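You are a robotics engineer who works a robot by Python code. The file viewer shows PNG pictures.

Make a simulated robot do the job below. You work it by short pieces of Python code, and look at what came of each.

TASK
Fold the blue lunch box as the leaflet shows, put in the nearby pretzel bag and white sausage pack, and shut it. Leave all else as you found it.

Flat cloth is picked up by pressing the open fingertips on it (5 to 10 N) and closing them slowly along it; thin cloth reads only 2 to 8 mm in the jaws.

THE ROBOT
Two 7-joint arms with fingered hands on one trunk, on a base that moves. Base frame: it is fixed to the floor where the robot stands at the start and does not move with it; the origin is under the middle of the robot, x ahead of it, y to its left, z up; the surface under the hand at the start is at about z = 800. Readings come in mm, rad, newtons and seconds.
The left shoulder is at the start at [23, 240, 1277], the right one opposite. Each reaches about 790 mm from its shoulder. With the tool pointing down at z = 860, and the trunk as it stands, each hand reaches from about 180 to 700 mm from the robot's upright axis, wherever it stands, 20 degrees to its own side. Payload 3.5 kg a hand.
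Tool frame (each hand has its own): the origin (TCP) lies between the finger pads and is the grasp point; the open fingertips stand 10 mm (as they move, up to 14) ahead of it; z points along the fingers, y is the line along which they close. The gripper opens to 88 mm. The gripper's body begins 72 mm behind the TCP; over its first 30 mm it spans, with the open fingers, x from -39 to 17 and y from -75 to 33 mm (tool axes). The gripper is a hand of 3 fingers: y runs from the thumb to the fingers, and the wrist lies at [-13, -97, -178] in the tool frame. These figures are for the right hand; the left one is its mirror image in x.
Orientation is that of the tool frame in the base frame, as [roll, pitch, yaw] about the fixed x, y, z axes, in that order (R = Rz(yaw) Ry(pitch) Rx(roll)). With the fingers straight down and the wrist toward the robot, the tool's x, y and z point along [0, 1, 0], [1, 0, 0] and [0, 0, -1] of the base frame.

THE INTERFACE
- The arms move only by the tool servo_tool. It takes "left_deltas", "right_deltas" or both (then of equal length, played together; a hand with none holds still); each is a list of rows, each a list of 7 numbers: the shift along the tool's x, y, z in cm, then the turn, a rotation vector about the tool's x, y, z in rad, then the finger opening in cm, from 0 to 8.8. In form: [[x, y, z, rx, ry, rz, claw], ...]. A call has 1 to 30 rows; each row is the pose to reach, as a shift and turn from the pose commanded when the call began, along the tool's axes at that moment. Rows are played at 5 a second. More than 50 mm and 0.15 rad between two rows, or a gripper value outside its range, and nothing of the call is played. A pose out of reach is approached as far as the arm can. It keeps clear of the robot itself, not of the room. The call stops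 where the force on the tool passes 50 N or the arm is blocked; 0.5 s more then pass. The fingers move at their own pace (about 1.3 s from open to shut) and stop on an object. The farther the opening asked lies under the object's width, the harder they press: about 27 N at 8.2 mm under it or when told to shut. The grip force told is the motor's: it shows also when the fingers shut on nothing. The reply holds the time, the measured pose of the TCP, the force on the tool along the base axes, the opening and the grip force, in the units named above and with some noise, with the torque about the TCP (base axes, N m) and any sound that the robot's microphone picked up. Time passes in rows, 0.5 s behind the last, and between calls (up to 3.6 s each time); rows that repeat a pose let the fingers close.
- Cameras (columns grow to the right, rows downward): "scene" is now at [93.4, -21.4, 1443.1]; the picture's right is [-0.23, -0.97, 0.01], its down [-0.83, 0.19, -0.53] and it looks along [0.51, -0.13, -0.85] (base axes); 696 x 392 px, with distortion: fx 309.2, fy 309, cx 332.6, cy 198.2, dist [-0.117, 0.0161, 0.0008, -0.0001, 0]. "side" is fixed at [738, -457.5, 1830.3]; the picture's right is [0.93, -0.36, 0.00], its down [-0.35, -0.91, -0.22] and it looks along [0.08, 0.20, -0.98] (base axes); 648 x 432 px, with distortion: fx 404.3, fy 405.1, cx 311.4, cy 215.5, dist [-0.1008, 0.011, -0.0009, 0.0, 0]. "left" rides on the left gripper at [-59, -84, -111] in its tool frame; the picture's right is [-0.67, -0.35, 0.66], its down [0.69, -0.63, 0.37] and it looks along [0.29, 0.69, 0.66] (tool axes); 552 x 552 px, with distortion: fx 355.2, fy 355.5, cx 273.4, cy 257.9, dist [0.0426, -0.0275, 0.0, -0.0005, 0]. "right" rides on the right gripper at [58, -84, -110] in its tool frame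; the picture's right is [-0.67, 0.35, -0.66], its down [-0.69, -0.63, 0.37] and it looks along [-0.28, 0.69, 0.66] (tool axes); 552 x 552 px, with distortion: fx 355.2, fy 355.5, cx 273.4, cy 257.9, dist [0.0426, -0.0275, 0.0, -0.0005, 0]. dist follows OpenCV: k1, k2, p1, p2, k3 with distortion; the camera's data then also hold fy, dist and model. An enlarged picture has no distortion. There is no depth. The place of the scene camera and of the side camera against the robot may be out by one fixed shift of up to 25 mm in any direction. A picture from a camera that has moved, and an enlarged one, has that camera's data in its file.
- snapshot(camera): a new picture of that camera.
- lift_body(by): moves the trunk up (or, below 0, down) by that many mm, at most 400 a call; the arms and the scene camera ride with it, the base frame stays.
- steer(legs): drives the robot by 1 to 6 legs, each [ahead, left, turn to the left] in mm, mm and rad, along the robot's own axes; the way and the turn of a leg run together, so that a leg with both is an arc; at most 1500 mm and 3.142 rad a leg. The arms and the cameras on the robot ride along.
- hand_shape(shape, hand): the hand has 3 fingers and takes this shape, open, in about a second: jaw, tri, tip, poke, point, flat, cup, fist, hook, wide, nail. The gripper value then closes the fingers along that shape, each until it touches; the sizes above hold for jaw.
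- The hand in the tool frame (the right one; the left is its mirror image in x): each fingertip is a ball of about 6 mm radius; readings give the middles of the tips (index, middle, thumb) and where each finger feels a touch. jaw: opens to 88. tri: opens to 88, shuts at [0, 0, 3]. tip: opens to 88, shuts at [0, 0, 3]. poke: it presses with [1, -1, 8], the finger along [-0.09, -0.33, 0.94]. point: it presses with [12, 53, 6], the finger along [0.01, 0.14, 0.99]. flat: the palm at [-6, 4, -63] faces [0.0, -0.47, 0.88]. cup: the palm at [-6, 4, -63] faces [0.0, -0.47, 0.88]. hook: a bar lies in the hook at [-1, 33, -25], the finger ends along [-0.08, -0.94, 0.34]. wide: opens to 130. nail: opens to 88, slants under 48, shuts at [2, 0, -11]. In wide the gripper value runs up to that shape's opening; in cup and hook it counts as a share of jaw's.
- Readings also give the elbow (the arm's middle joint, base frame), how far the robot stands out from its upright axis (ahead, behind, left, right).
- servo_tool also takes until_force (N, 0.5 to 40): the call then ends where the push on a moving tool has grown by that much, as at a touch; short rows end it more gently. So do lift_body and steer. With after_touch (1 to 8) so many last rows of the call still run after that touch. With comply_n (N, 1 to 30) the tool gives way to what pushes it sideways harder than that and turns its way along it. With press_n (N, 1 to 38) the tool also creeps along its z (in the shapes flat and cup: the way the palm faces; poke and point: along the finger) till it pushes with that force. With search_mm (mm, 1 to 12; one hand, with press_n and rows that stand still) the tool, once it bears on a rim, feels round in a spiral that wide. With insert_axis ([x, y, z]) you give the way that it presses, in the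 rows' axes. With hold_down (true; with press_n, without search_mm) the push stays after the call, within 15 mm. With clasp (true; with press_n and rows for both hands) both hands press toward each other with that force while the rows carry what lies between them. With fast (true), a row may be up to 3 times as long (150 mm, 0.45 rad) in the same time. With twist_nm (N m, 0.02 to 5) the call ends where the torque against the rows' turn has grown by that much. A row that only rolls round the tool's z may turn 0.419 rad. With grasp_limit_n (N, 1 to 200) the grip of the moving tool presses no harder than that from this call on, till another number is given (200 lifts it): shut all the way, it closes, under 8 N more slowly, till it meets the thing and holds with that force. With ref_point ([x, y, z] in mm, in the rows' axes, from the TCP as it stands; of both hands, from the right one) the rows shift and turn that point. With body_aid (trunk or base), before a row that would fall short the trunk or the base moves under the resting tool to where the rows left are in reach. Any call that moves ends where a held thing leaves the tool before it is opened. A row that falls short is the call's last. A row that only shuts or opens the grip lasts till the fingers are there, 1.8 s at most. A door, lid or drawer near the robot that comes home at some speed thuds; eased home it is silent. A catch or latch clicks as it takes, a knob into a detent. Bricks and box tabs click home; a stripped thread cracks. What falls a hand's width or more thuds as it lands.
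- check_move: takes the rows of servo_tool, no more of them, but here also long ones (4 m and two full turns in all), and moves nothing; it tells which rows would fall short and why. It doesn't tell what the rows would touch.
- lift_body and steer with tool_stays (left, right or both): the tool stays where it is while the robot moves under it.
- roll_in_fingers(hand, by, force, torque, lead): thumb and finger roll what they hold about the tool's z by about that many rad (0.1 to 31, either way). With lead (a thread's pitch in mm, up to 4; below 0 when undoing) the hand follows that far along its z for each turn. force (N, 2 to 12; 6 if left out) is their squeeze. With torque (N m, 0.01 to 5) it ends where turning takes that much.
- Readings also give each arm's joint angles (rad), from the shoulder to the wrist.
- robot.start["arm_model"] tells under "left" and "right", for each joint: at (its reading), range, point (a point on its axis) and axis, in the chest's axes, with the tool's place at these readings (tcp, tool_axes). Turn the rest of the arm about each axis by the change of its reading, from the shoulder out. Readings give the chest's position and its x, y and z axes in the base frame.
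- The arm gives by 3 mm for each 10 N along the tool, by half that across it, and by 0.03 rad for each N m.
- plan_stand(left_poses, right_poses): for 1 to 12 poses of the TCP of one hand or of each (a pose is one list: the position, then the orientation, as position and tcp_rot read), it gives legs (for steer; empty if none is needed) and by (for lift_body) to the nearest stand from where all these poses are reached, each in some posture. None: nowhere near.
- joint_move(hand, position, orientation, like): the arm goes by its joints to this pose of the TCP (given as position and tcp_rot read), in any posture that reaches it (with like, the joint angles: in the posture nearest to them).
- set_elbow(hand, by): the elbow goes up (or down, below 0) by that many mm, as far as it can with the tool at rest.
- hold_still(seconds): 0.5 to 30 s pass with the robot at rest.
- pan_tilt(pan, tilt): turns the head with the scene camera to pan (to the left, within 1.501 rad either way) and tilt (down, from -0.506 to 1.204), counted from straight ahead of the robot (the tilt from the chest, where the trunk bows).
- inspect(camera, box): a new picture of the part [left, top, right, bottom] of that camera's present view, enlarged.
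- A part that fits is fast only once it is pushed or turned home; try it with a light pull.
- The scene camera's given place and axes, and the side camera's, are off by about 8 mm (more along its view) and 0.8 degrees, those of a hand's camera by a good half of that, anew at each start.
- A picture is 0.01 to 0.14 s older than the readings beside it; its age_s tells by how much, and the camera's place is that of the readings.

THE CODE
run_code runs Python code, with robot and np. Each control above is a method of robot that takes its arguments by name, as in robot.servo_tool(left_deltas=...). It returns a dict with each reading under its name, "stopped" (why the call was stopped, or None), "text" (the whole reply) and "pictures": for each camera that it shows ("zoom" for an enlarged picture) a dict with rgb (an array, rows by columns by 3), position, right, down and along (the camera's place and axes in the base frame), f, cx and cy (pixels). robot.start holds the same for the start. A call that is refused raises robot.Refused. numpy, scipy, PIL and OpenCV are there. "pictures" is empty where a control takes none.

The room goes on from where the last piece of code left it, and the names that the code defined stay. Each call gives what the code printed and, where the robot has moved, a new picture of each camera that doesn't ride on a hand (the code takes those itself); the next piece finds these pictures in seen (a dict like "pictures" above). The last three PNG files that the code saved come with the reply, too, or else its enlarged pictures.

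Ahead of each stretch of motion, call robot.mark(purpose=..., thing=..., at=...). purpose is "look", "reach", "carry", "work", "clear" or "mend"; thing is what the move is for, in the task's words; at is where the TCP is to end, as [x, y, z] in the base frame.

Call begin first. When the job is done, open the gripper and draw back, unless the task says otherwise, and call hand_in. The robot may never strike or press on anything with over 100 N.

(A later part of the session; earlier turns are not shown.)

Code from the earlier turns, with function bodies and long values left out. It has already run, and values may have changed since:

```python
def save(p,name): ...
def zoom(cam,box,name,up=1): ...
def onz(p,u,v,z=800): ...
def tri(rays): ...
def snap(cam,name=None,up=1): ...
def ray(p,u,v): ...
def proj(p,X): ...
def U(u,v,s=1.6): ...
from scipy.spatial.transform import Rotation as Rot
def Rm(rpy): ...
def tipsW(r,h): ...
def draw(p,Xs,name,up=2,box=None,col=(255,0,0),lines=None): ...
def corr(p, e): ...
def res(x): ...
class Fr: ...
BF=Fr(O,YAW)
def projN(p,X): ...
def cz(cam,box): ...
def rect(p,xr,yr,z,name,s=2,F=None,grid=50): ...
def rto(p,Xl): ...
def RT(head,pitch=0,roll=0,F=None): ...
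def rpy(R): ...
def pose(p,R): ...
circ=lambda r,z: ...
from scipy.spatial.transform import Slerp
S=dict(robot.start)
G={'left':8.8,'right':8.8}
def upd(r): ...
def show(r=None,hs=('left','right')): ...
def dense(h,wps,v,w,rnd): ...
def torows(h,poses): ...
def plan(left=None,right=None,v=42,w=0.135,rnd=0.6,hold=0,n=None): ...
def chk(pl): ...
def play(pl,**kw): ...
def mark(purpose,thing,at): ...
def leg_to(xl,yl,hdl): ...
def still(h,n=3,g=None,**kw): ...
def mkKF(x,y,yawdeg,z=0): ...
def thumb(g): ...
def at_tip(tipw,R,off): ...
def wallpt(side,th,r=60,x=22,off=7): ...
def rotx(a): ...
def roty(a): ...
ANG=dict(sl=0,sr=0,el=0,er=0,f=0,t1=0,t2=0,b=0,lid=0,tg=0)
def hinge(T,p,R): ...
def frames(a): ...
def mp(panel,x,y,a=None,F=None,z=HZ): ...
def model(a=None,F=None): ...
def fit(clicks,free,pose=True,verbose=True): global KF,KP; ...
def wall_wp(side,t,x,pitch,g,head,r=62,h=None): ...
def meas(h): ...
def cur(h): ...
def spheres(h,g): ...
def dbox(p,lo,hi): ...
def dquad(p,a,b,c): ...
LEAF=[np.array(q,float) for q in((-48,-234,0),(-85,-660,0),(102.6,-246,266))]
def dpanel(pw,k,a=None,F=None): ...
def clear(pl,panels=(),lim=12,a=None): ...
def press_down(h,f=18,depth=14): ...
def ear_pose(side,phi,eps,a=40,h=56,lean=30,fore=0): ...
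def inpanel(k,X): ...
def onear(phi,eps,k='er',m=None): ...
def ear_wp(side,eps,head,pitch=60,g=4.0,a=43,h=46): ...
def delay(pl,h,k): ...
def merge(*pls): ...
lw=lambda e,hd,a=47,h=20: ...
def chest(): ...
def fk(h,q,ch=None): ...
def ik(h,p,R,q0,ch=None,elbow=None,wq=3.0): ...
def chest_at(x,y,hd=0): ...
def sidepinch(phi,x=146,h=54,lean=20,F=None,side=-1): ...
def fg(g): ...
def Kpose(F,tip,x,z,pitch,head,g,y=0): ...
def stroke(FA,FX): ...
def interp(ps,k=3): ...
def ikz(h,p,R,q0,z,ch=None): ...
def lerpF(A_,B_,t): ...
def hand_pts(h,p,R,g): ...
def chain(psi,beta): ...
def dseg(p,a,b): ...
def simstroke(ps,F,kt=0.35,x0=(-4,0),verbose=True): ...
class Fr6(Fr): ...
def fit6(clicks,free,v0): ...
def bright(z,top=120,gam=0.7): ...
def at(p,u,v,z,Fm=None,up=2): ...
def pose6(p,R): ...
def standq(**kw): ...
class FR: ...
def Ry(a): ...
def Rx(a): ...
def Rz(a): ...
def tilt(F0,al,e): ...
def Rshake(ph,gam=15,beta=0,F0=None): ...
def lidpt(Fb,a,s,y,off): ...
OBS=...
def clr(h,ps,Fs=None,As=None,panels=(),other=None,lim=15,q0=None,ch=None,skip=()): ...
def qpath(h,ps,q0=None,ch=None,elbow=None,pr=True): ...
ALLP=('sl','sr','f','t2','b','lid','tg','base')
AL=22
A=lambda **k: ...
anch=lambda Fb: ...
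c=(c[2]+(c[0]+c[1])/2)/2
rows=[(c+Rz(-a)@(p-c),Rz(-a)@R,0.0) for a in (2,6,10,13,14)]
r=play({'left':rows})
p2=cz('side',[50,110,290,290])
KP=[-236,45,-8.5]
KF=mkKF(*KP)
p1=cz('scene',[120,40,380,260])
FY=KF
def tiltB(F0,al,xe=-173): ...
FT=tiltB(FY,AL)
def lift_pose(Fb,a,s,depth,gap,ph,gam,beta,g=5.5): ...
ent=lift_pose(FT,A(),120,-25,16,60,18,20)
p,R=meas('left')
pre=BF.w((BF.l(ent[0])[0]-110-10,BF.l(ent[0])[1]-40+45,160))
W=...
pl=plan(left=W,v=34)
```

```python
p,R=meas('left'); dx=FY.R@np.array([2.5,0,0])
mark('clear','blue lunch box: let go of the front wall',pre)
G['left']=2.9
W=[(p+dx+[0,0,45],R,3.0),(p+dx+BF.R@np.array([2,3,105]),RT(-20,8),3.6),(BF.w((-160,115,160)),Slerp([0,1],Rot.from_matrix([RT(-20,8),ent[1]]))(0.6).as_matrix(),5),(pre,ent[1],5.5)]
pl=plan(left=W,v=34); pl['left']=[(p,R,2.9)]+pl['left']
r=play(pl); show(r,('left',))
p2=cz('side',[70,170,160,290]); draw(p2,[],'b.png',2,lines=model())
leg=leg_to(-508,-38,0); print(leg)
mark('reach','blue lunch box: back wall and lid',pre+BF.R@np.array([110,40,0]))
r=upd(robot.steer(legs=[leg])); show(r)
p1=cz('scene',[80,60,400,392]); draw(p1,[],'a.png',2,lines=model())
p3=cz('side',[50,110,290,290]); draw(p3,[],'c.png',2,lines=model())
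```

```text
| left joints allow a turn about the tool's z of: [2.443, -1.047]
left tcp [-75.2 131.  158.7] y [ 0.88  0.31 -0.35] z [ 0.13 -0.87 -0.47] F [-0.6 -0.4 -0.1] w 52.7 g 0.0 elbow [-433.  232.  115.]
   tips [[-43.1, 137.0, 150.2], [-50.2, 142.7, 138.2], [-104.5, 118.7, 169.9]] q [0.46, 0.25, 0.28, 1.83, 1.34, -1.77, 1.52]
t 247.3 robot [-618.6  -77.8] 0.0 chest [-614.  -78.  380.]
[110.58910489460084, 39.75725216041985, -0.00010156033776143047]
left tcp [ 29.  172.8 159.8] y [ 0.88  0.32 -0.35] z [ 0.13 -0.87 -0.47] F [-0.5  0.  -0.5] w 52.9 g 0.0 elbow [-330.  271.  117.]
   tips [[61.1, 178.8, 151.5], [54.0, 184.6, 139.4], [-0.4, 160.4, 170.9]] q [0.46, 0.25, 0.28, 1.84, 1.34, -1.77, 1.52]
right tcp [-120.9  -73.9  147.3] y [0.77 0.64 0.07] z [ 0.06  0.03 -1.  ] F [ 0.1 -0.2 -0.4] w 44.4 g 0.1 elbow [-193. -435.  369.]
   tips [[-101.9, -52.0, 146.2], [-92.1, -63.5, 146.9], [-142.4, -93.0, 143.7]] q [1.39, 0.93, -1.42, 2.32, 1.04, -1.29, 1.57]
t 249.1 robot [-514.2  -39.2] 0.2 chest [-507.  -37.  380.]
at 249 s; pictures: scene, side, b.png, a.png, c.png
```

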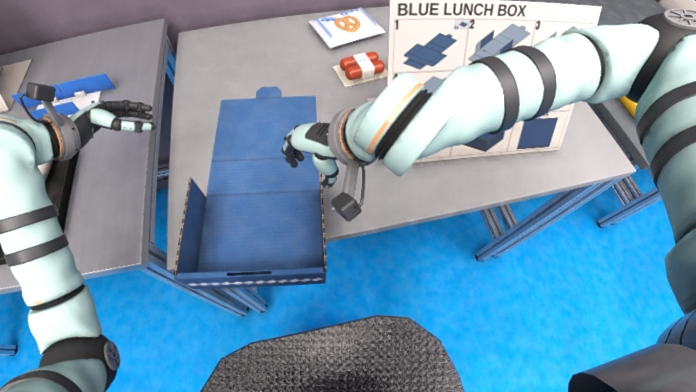

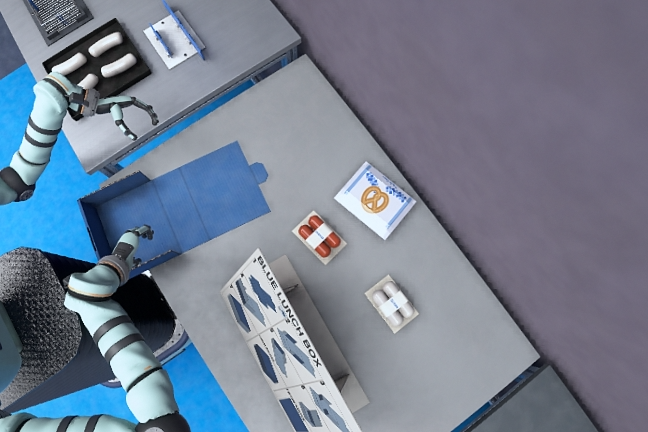

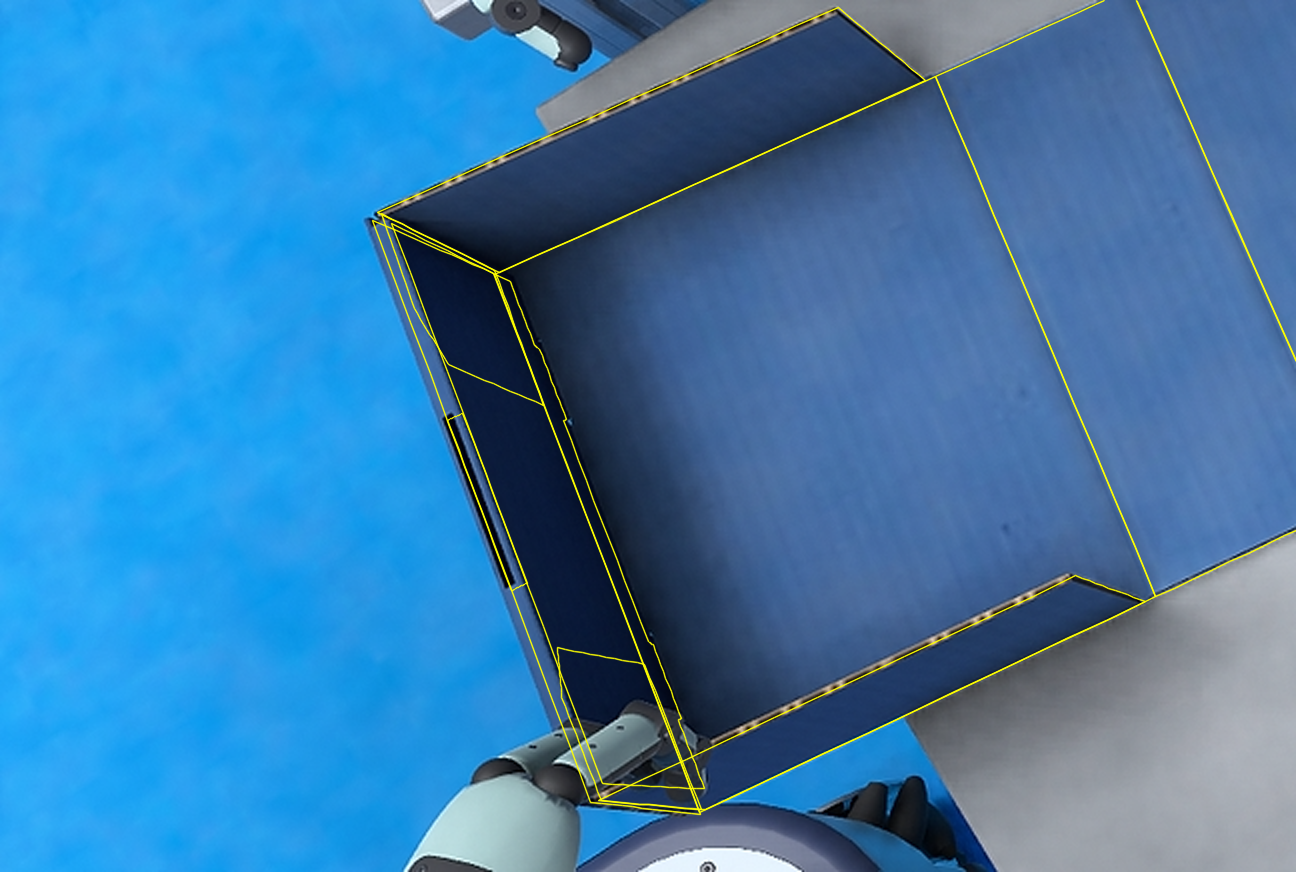

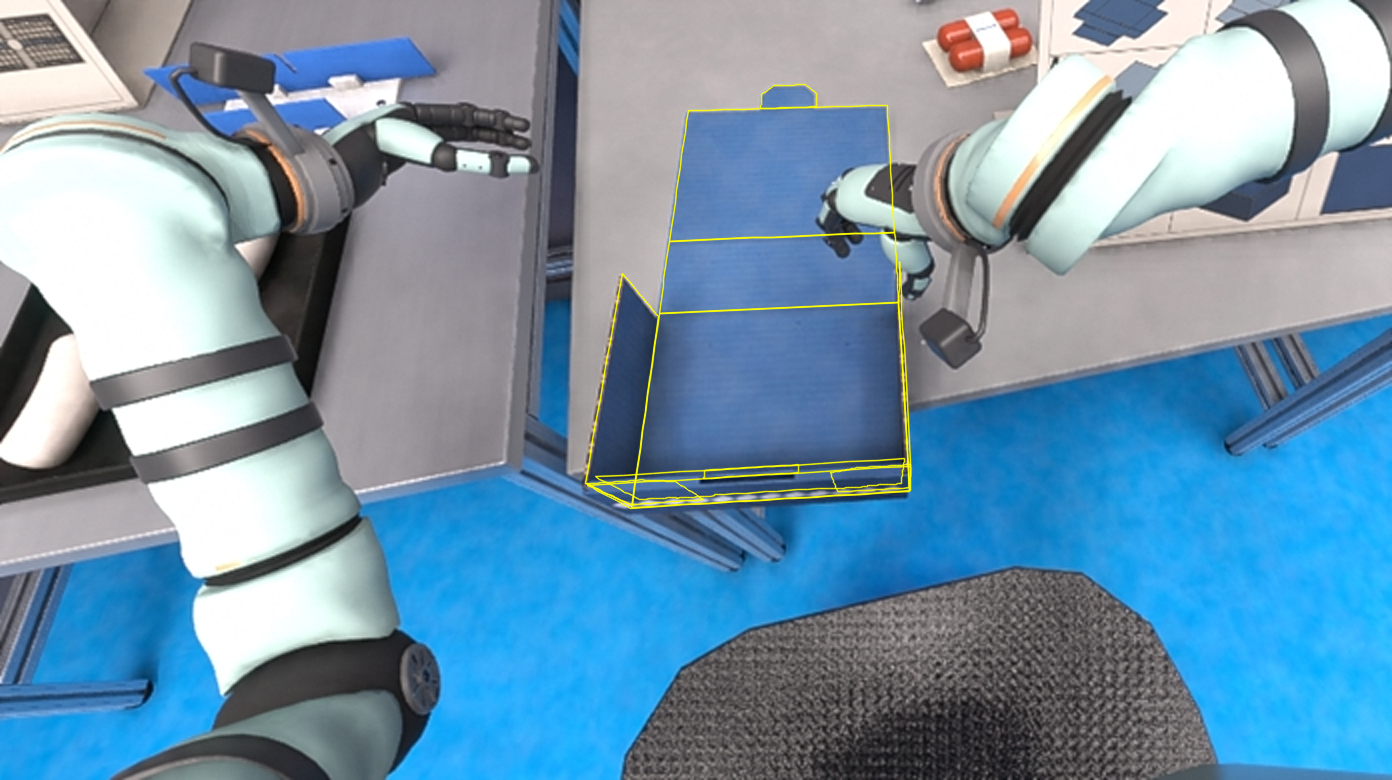

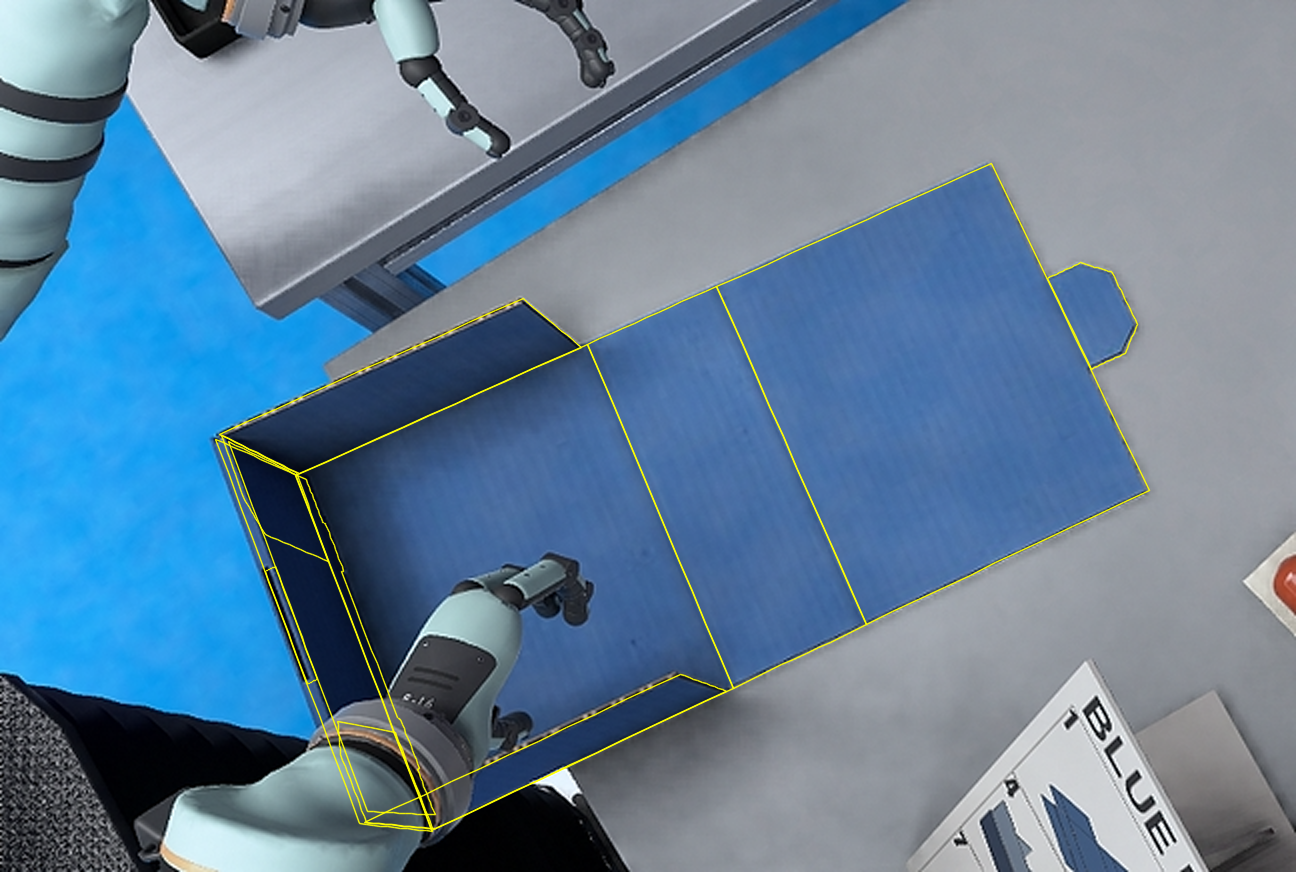

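```python
def anchor(Fb,pitch,z,g=8.8): return (Fb.w((78,-5,z)),Fb.R@FY.R.T@RT(25,pitch,F=FY),g)
W=[anchor(FY,4,125,8.0),anchor(FY,3,60),anchor(FY,3,20)+(14,),anchor(FY,3,11)+(7,)]+[anchor(tiltB(FY,a),3,11) for a in (5,11,17,AL)]
plR=plan(right=W,v=34,w=0.085,rnd=0.35)
n=len(plR['right']); 
pre2=lift_pose(FT,A(),120,-45,14,60,18,20)
plL=plan(left=[pre2],n=10)
pl={'right':plR['right'],'left':[(cur('left')[0],cur('left')[1],5.5)]*(n-10)+plL['left']}
print(n,chk(pl)); print([FY.l(a[0]).round(0).tolist() for a in plR['right']])
clr('right',plR['right'][:12],FY,ANG,('sl','sr','f','t2'),lim=12); clr('left',pl['left'][-10:],FT,ANG,ALLP,lim=14)
```

```text
17 every row is in reach
left fingertips at the last pose, as now bent (base frame): [[564.0, 73.0, 883.0], [556.0, 77.0, 871.0], [509.0, 40.0, 902.0]]
right fingertips at the last pose, as now bent (base frame): [[383.0, -84.0, 824.0], [390.0, -97.0, 826.0], [340.0, -115.0, 802.0]]
[[124.0, -89.0, 145.0], [114.0, -70.0, 141.0], [104.0, -51.0, 136.0], [93.0, -33.0, 132.0], [83.0, -15.0, 127.0], [78.0, -5.0, 108.0], [78.0, -5.0, 76.0], [78.0, -5.0, 53.0], [78.0, -5.0, 40.0], [78.0, -5.0, 26.0], [78.0, -5.0, 16.0], [78.0, -5.0, 12.0], [77.0, -5.0, 12.0], [76.0, -5.0, 14.0], [75.0, -6.0, 15.0], [73.0, -6.0, 16.0], [73.0, -6.0, 16.0]]
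right 12 near: {'idx-table': (6.2, 11), 'mid-table': (5.2, 11), 'thenar-t2': (11.4, 11)}
left 10 near: {}
at 249 s; pictures: scene, side
```

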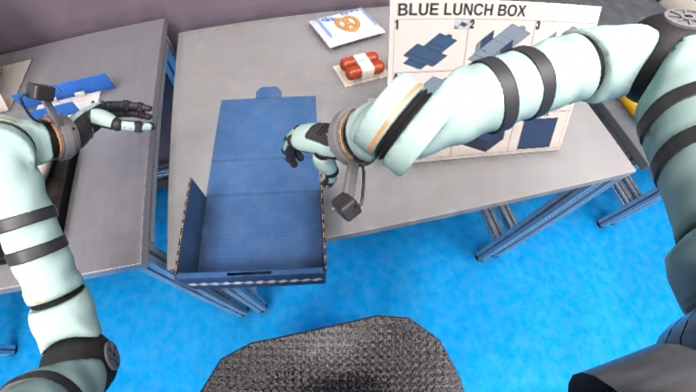

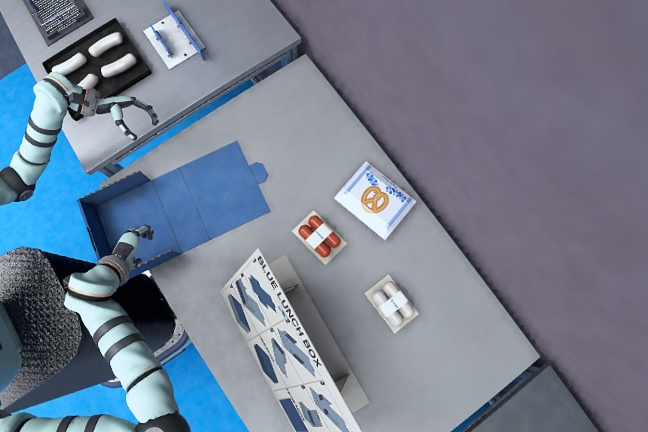

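```python
W=[anchor(FY,4,125,8.0),anchor(FY,3,60),anchor(FY,3,20)+(14,),anchor(FY,3,11)+(7,)]+[anchor(tiltB(FY,a),3,11)+(1.1,) for a in (5,11,17,AL)]
plR=plan(right=W,v=34,w=0.085,rnd=0.35); n=len(plR['right'])
pl={'right':plR['right'],'left':[(cur('left')[0],cur('left')[1],5.5)]*(n-10)+plL['left']}
mark('work','blue lunch box: rock the tray on the table edge to lift the lid',W[-1][0])
r=play(pl); print(n); show(r)
p1=cz('scene',[80,30,400,330]); draw(p1,[],'a.png',2,lines=model(ANG,FT))
p3=cz('side',[50,110,290,290]); draw(p3,[],'b.png',2,lines=model(ANG,FT))
p4=cz('left',[0,0,552,552]); draw(p4,[],'c.png',2,lines=model(ANG,FT))
```

```text
19
 | right_touch: [-, [-8.0, 51.7, 10.0], [3.1, -53.0, 7.5]]
 | left joints allow a turn about the tool's z of: [2.094, -1.222]
 | right joints allow a turn about the tool's z of: [0.873, -2.793]
left tcp [ 41.9 141.5  90. ] y [ 0.88  0.32 -0.35] z [ 0.13 -0.87 -0.47] F [-0.9  0.1 -0.2] w 52.9 g 0.1 elbow [-345.  260.  107.]
   tips [[74.0, 147.5, 81.7], [66.9, 153.3, 69.6], [12.5, 129.1, 101.1]] q [0.41, 0.22, 0.15, 1.69, 1.19, -1.46, 1.33]
right tcp [-161.5   27.7   16.1] y [0.87 0.28 0.4 ] z [ 0.42  0.02 -0.91] F [-1.5 -0.7  2.3] w 79.1 g 0.0 elbow [-199. -263.  224.]
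   tips [[-118.5, 46.4, 33.3], [-114.3, 32.0, 33.7], [-203.6, 15.0, -4.4]] q [1.15, 0.22, -1.79, 1.93, 0.63, -2.16, 2.56]
t 254.0 robot [-514.4  -39.3] 0.2 chest [-509.  -36.  380.]
at 256 s; pictures: scene, side, a.png, b.png, c.png
```

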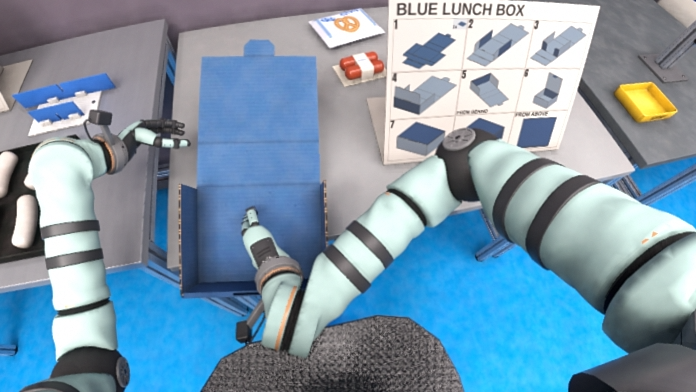

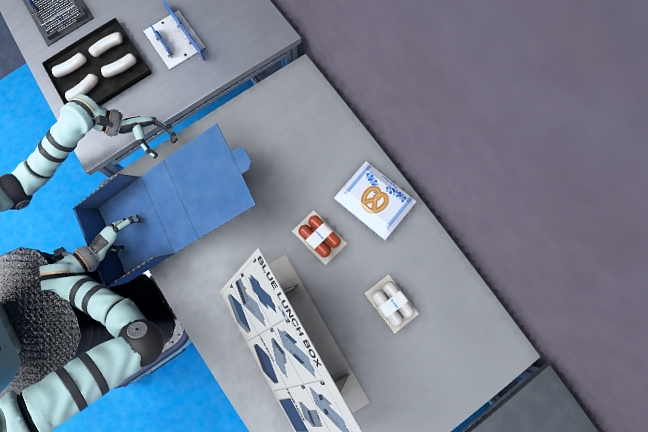

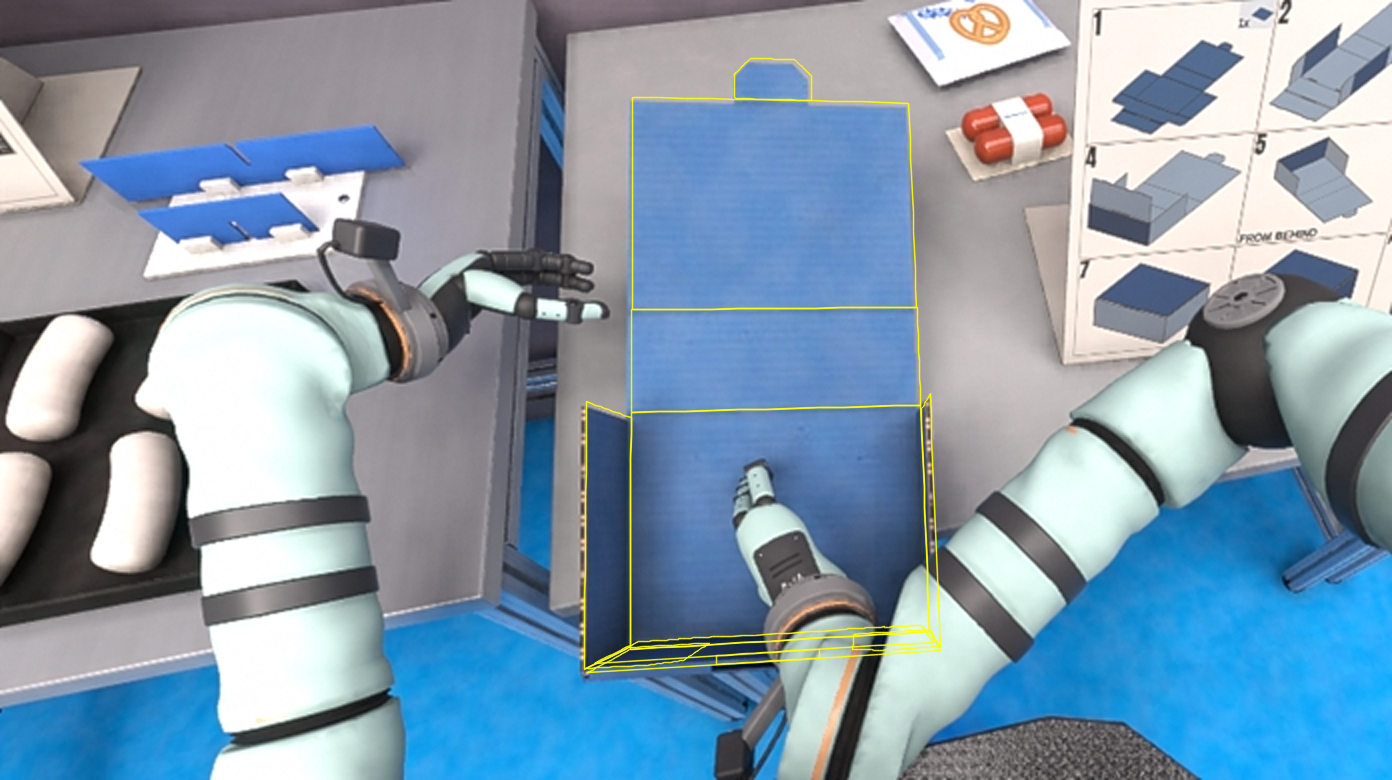

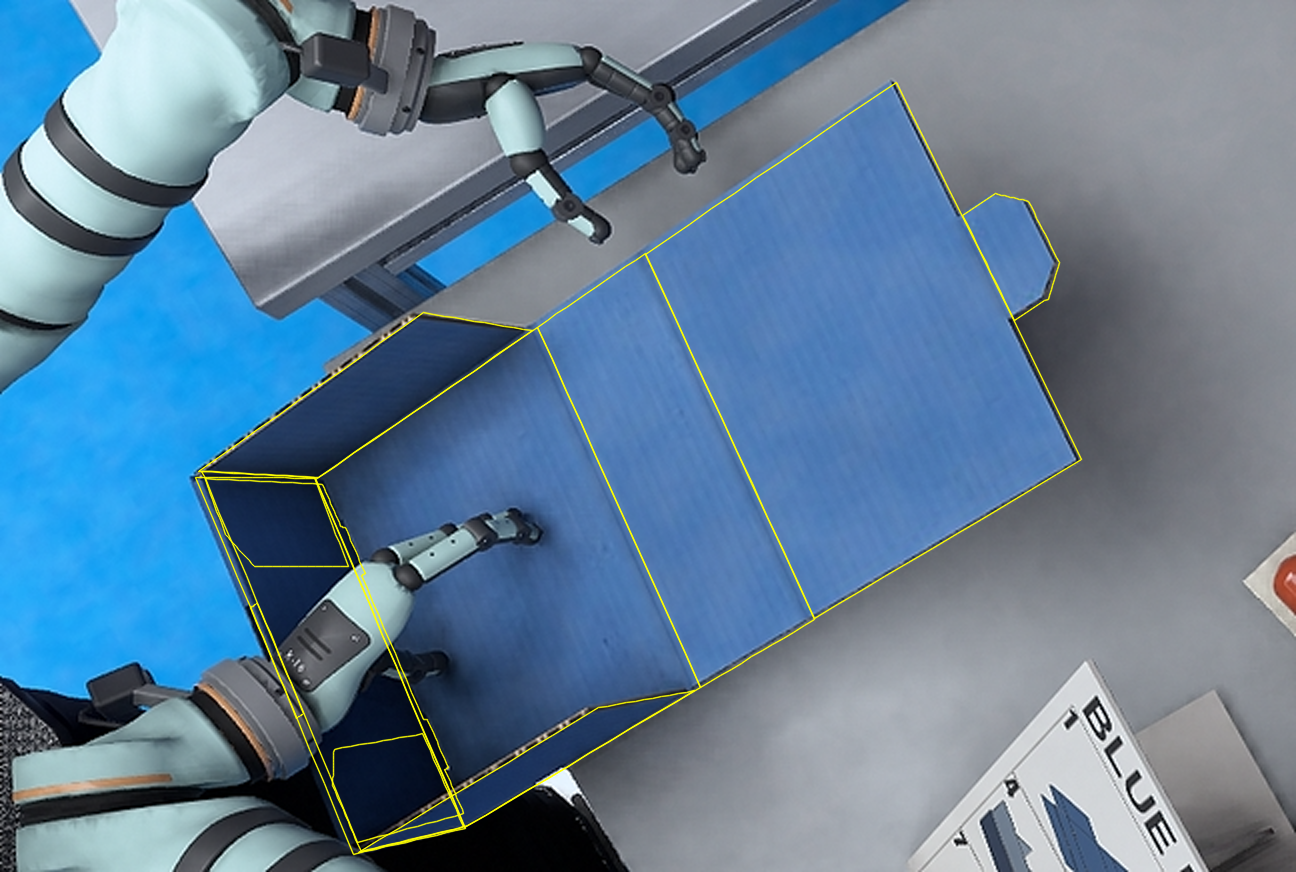

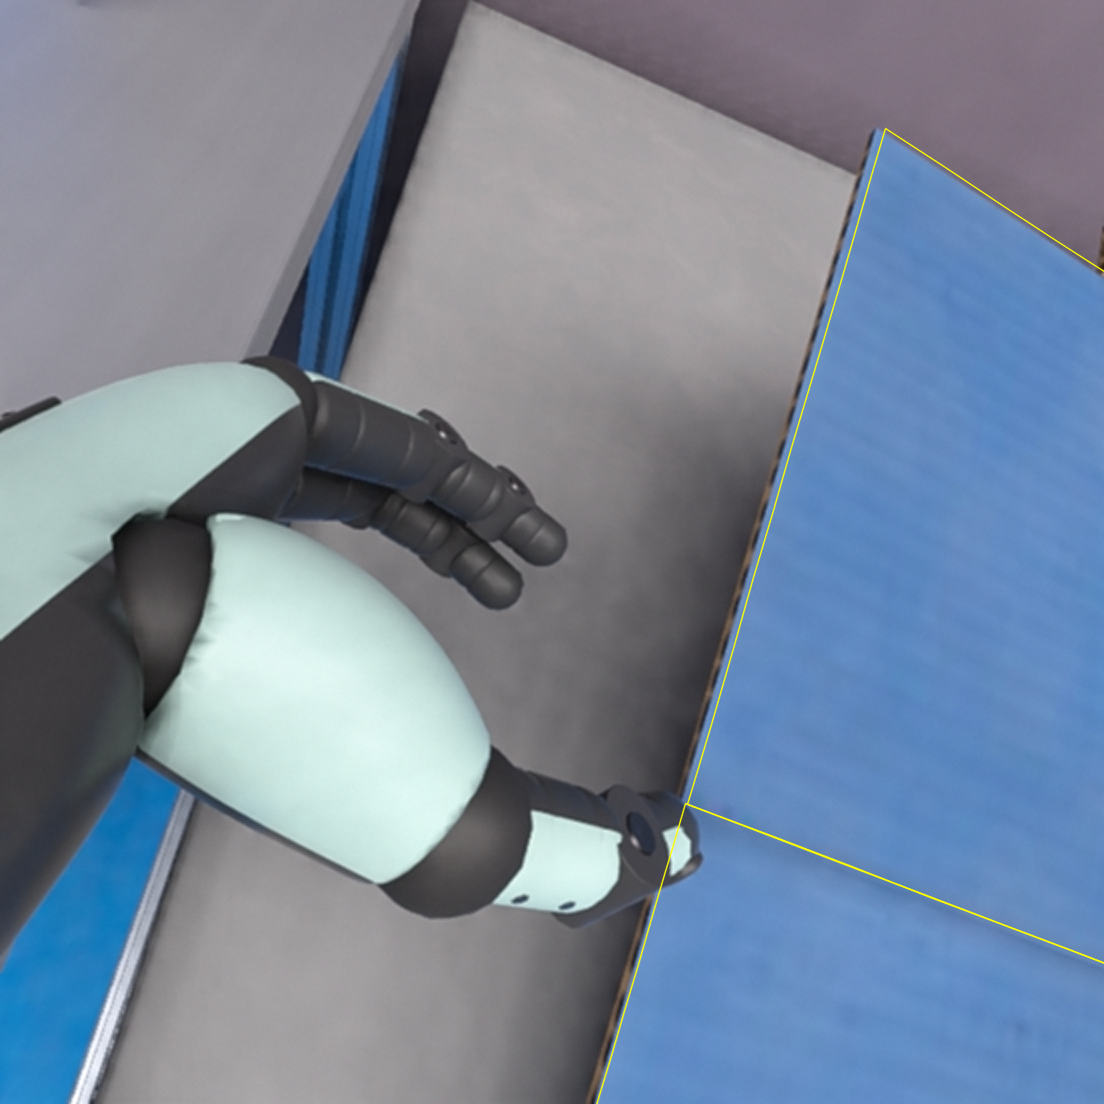

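```python
def armclr(h,ps,panels,Fs,As,q0=None,ch=None,elbow=None,rad=(48,52),extra=True):
    qs=qpath(h,ps,q0,ch,elbow,pr=False); best={}
    for i,q in enumerate(qs):
        pts=fk(h,q,ch)[2]
        for nm,a,b,r in(('upper',pts[1],pts[3],rad[1]),('fore',pts[3],pts[5],rad[0])):
            for t in np.linspace(0,1,9):
                w_=a+(b-a)*t; bb=BF.l(w_); D={k:dbox(bb,*v) for k,v in OBS.items()}; D['leaf']=dquad(bb,*LEAF)
                for k in panels: D[k]=dpanel(w_,k,As[i] if isinstance(As,list) else As,Fs[i] if isinstance(Fs,list) else Fs)
                for k,d in D.items():
                    if d-r<30 and d-r<best.get((nm,k),(1e9,))[0]: best[(nm,k)]=(round(d-r,1),i)
    print(h,'arm near:',{f'{n}-{k}':(float(v[0]),v[1]) for (n,k),v in best.items()}); return qs
e1=lift_pose(FT,A(),120,26,14,60,18,20)
e2=lift_pose(FY,A(b=45),125,26,3,65,16,20)
plL1=plan(left=[e1],v=24)['left']; k=len(plL1)
als=[19,15,11,7,3,0,0]
rowsR=[anchor(tiltB(FY,a),3*a/AL,9.5+1.5*a/AL) for a in als]
rowsL=interp([e1,e2],len(als))[1:]
pl={'left':plL1+rowsL,'right':[anchor(FT,3,11)]*k+rowsR}
print(chk(pl))
mark('work','blue lunch box: fold the back wall up',e2[0])
r=play(pl); show(r)
if not r.get('stopped'):
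    r=still('right',5,press_n=20,hold_down=True); show(r)
ANG.update(b=45)
p1=cz('scene',[80,0,400,330]); draw(p1,[],'a.png',2,lines=model(ANG,FY))
p3=cz('side',[50,110,290,290]); draw(p3,[],'b.png',2,lines=model(ANG,FY))
```

```text
every row is in reach
left fingertips at the last pose, as now bent (base frame): [[557.0, 5.0, 888.0], [550.0, 9.0, 875.0], [498.0, -24.0, 903.0]]
right fingertips at the last pose, as now bent (base frame): [[407.0, -74.0, 808.0], [415.0, -86.0, 807.0], [326.0, -125.0, 808.0]]
 | left_touch: [[-8.3, 32.7, -28.0], -, -]
 | right_touch: [-, [-7.9, 53.1, 9.6], -]
 | left joints allow a turn about the tool's z of: [2.443, -1.222]
 | right joints allow a turn about the tool's z of: [0.873, -2.443]
left tcp [20.1 79.4 93.7] y [ 0.92  0.26 -0.28] z [ 0.12 -0.89 -0.44] F [ 0.9  1.8 -2.3] w 54.3 g 0.0 elbow [-366.  270.  101.]
   tips [[53.8, 83.9, 86.0], [47.4, 89.8, 74.8], [-10.5, 69.2, 102.2]] q [0.34, 0.25, -0.05, 1.79, 1.11, -1.26, 1.36]
right tcp [-157.    25.4    9.5] y [0.96 0.28 0.01] z [ 0.01  0.   -1.  ] F [ 0.1 -2.8  5.2] w 88.3 g 0.1 elbow [-179. -284.  261.]
   tips [[-110.7, 43.5, 9.2], [-106.1, 30.1, 7.8], [-204.9, 10.4, 9.6]] q [1.26, 0.33, -1.64, 1.92, 0.93, -1.76, 2.3]
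t 260.4 robot [-514.4  -39.3] 0.2 chest [-509.  -36.  380.]
 | left_mean force: [0.66, 1.54, -1.26]
 | left_touch: [[-9.2, 33.5, -27.6], -, -]
 | right_mean force: [-0.24, -2.35, 15.12]
 | right_still pressing with: 20
 | right_touch: [-, [-7.6, 53.5, 8.1], [0.9, -51.3, 6.5]]
 | right joints allow a turn about the tool's z of: [0.873, -2.618]
left tcp [19.3 79.8 93.8] y [ 0.92  0.26 -0.28] z [ 0.12 -0.89 -0.44] F [ 0.7  1.3 -1. ] w 52.7 g 0.0 elbow [-363.  264.  102.]
   tips [[51.4, 83.8, 87.3], [46.5, 89.8, 75.3], [-11.5, 69.2, 102.7]] q [0.34, 0.25, -0.05, 1.78, 1.11, -1.26, 1.36]
right tcp [-156.8   25.2    3.7] y [0.96 0.27 0.03] z [ 0.03  0.01 -1.  ] F [-1.3 -1.3 19. ] w 86.9 g 0.1 elbow [-178. -284.  261.]
   tips [[-110.7, 43.4, 8.2], [-105.7, 30.9, 9.1], [-206.7, 11.0, 6.9]] q [1.25, 0.32, -1.64, 1.92, 0.91, -1.76, 2.31]
t 261.6 robot [-514.4  -39.3] 0.2 chest [-512.  -37.  381.]
at 262 s; pictures: scene, side, a.png, b.png
```

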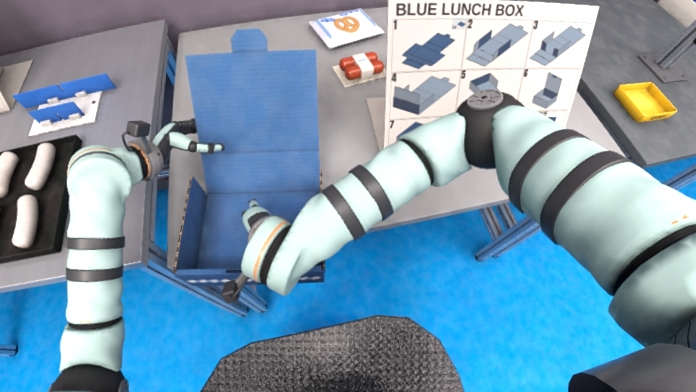

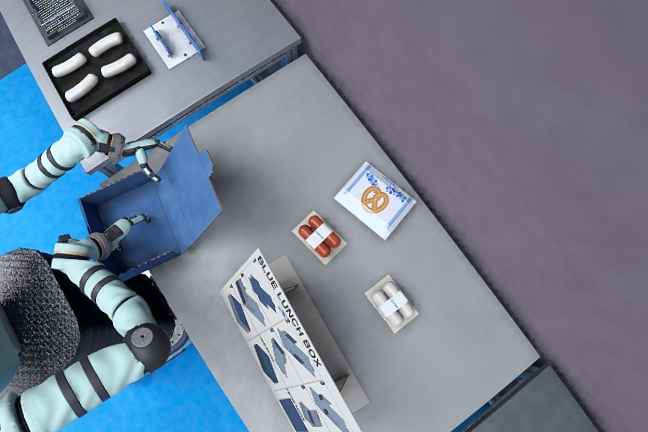

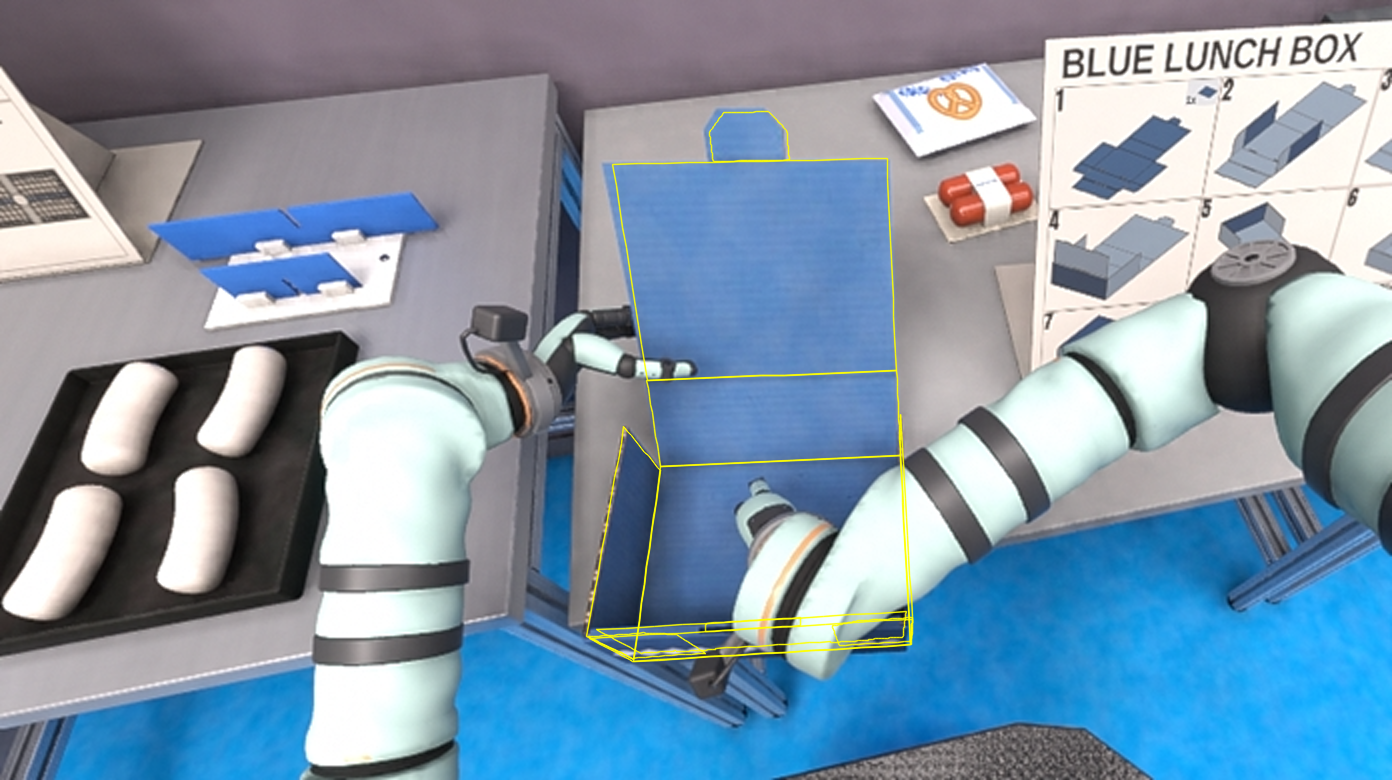

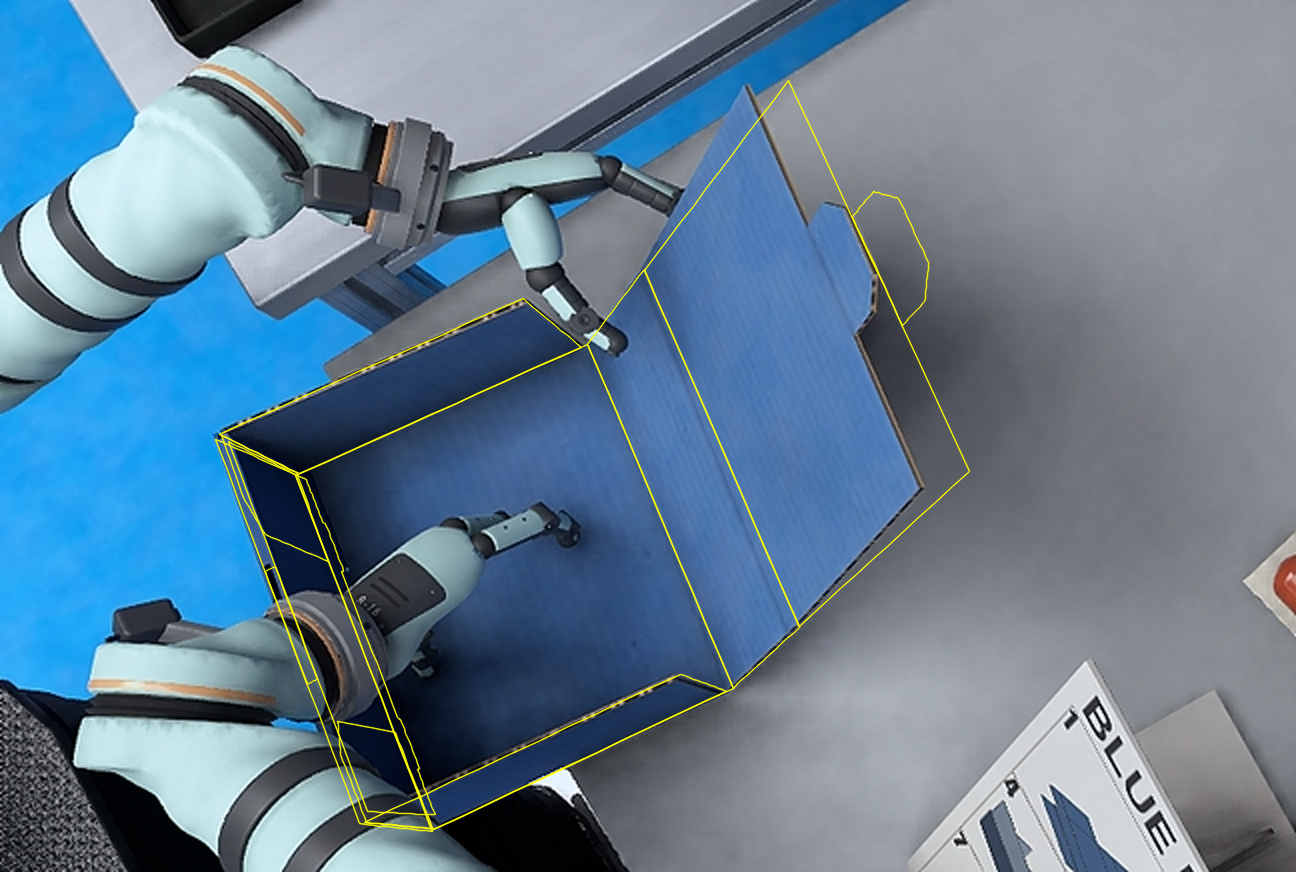

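```python
seq=[(A(b=70,lid=2),140,26,4,80,12,20),(A(b=88,lid=8),150,26,4,92,10,20),(A(b=93,lid=22),160,26,4,102,8,20)]
W=[lift_pose(FY,*s) for s in seq]
pl=plan(left=W,v=18,rnd=0.4,hold=1); print(len(pl['left']),chk(pl))
clr('left',W,FY,[s[0] for s in seq],ALLP,other=(*meas('right'),8.8),lim=10)
armclr('right',[(*meas('right'),8.8)],('lid','tg'),FY,A(b=93,lid=26))
mark('work','blue lunch box: fold the back wall and lid up',W[-1][0])
r=play(pl); show(r)
ANG.update(b=92,lid=22)
p1=cz('scene',[80,0,400,330]); draw(p1,[],'a.png',2,lines=model(ANG,FY))
p3=cz('side',[50,110,290,290]); draw(p3,[],'b.png',2,lines=model(ANG,FY))
```

```text
11 every row is in reach
left fingertips at the last pose, as now bent (base frame): [[429.0, -6.0, 963.0], [432.0, -1.0, 949.0], [366.0, -13.0, 942.0]]
left 3 near: {'idx-lid': (2.2, 0), 'mid-lid': (1.1, 2), 'pip-lid': (-3.3, 0)}
right arm near: {'fore-lid': (24.0, 0)}
 | left_touch: [[-4.6, 29.1, 2.8], [10.6, 31.3, 2.7], -]
 | right_still pressing with: 20
 | right_touch: [-, [-7.9, 52.8, 9.1], [0.0, -50.5, 6.2]]
 | left joints allow a turn about the tool's z of: [1.396, -2.618]
left tcp [-104.5  111.4  151. ] y [ 0.97 -0.1   0.24] z [-0.02 -0.95 -0.31] F [ 2.9 -0.1 -0.3] w 54.2 g 0.1 elbow [-468.  308.   95.]
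   tips [[-74.4, 103.9, 162.2], [-69.3, 107.3, 149.7], [-137.2, 112.8, 142.5]] q [0.01, 0.35, 0.08, 2.04, 1.86, -1.14, 0.45]
right tcp [-156.3   25.5    4.1] y [0.96 0.28 0.03] z [ 0.03  0.01 -1.  ] F [-2.3 -2.  18.8] w 87.3 g 0.0 elbow [-177. -286.  256.]
   tips [[-110.5, 43.8, 8.7], [-105.6, 30.8, 8.2], [-206.4, 11.0, 7.1]] q [1.25, 0.32, -1.64, 1.92, 0.91, -1.76, 2.31]
t 264.3 robot [-514.4  -39.3] 0.2 chest [-512.  -38.  380.]
at 264 s; pictures: scene, side, a.png, b.png
```

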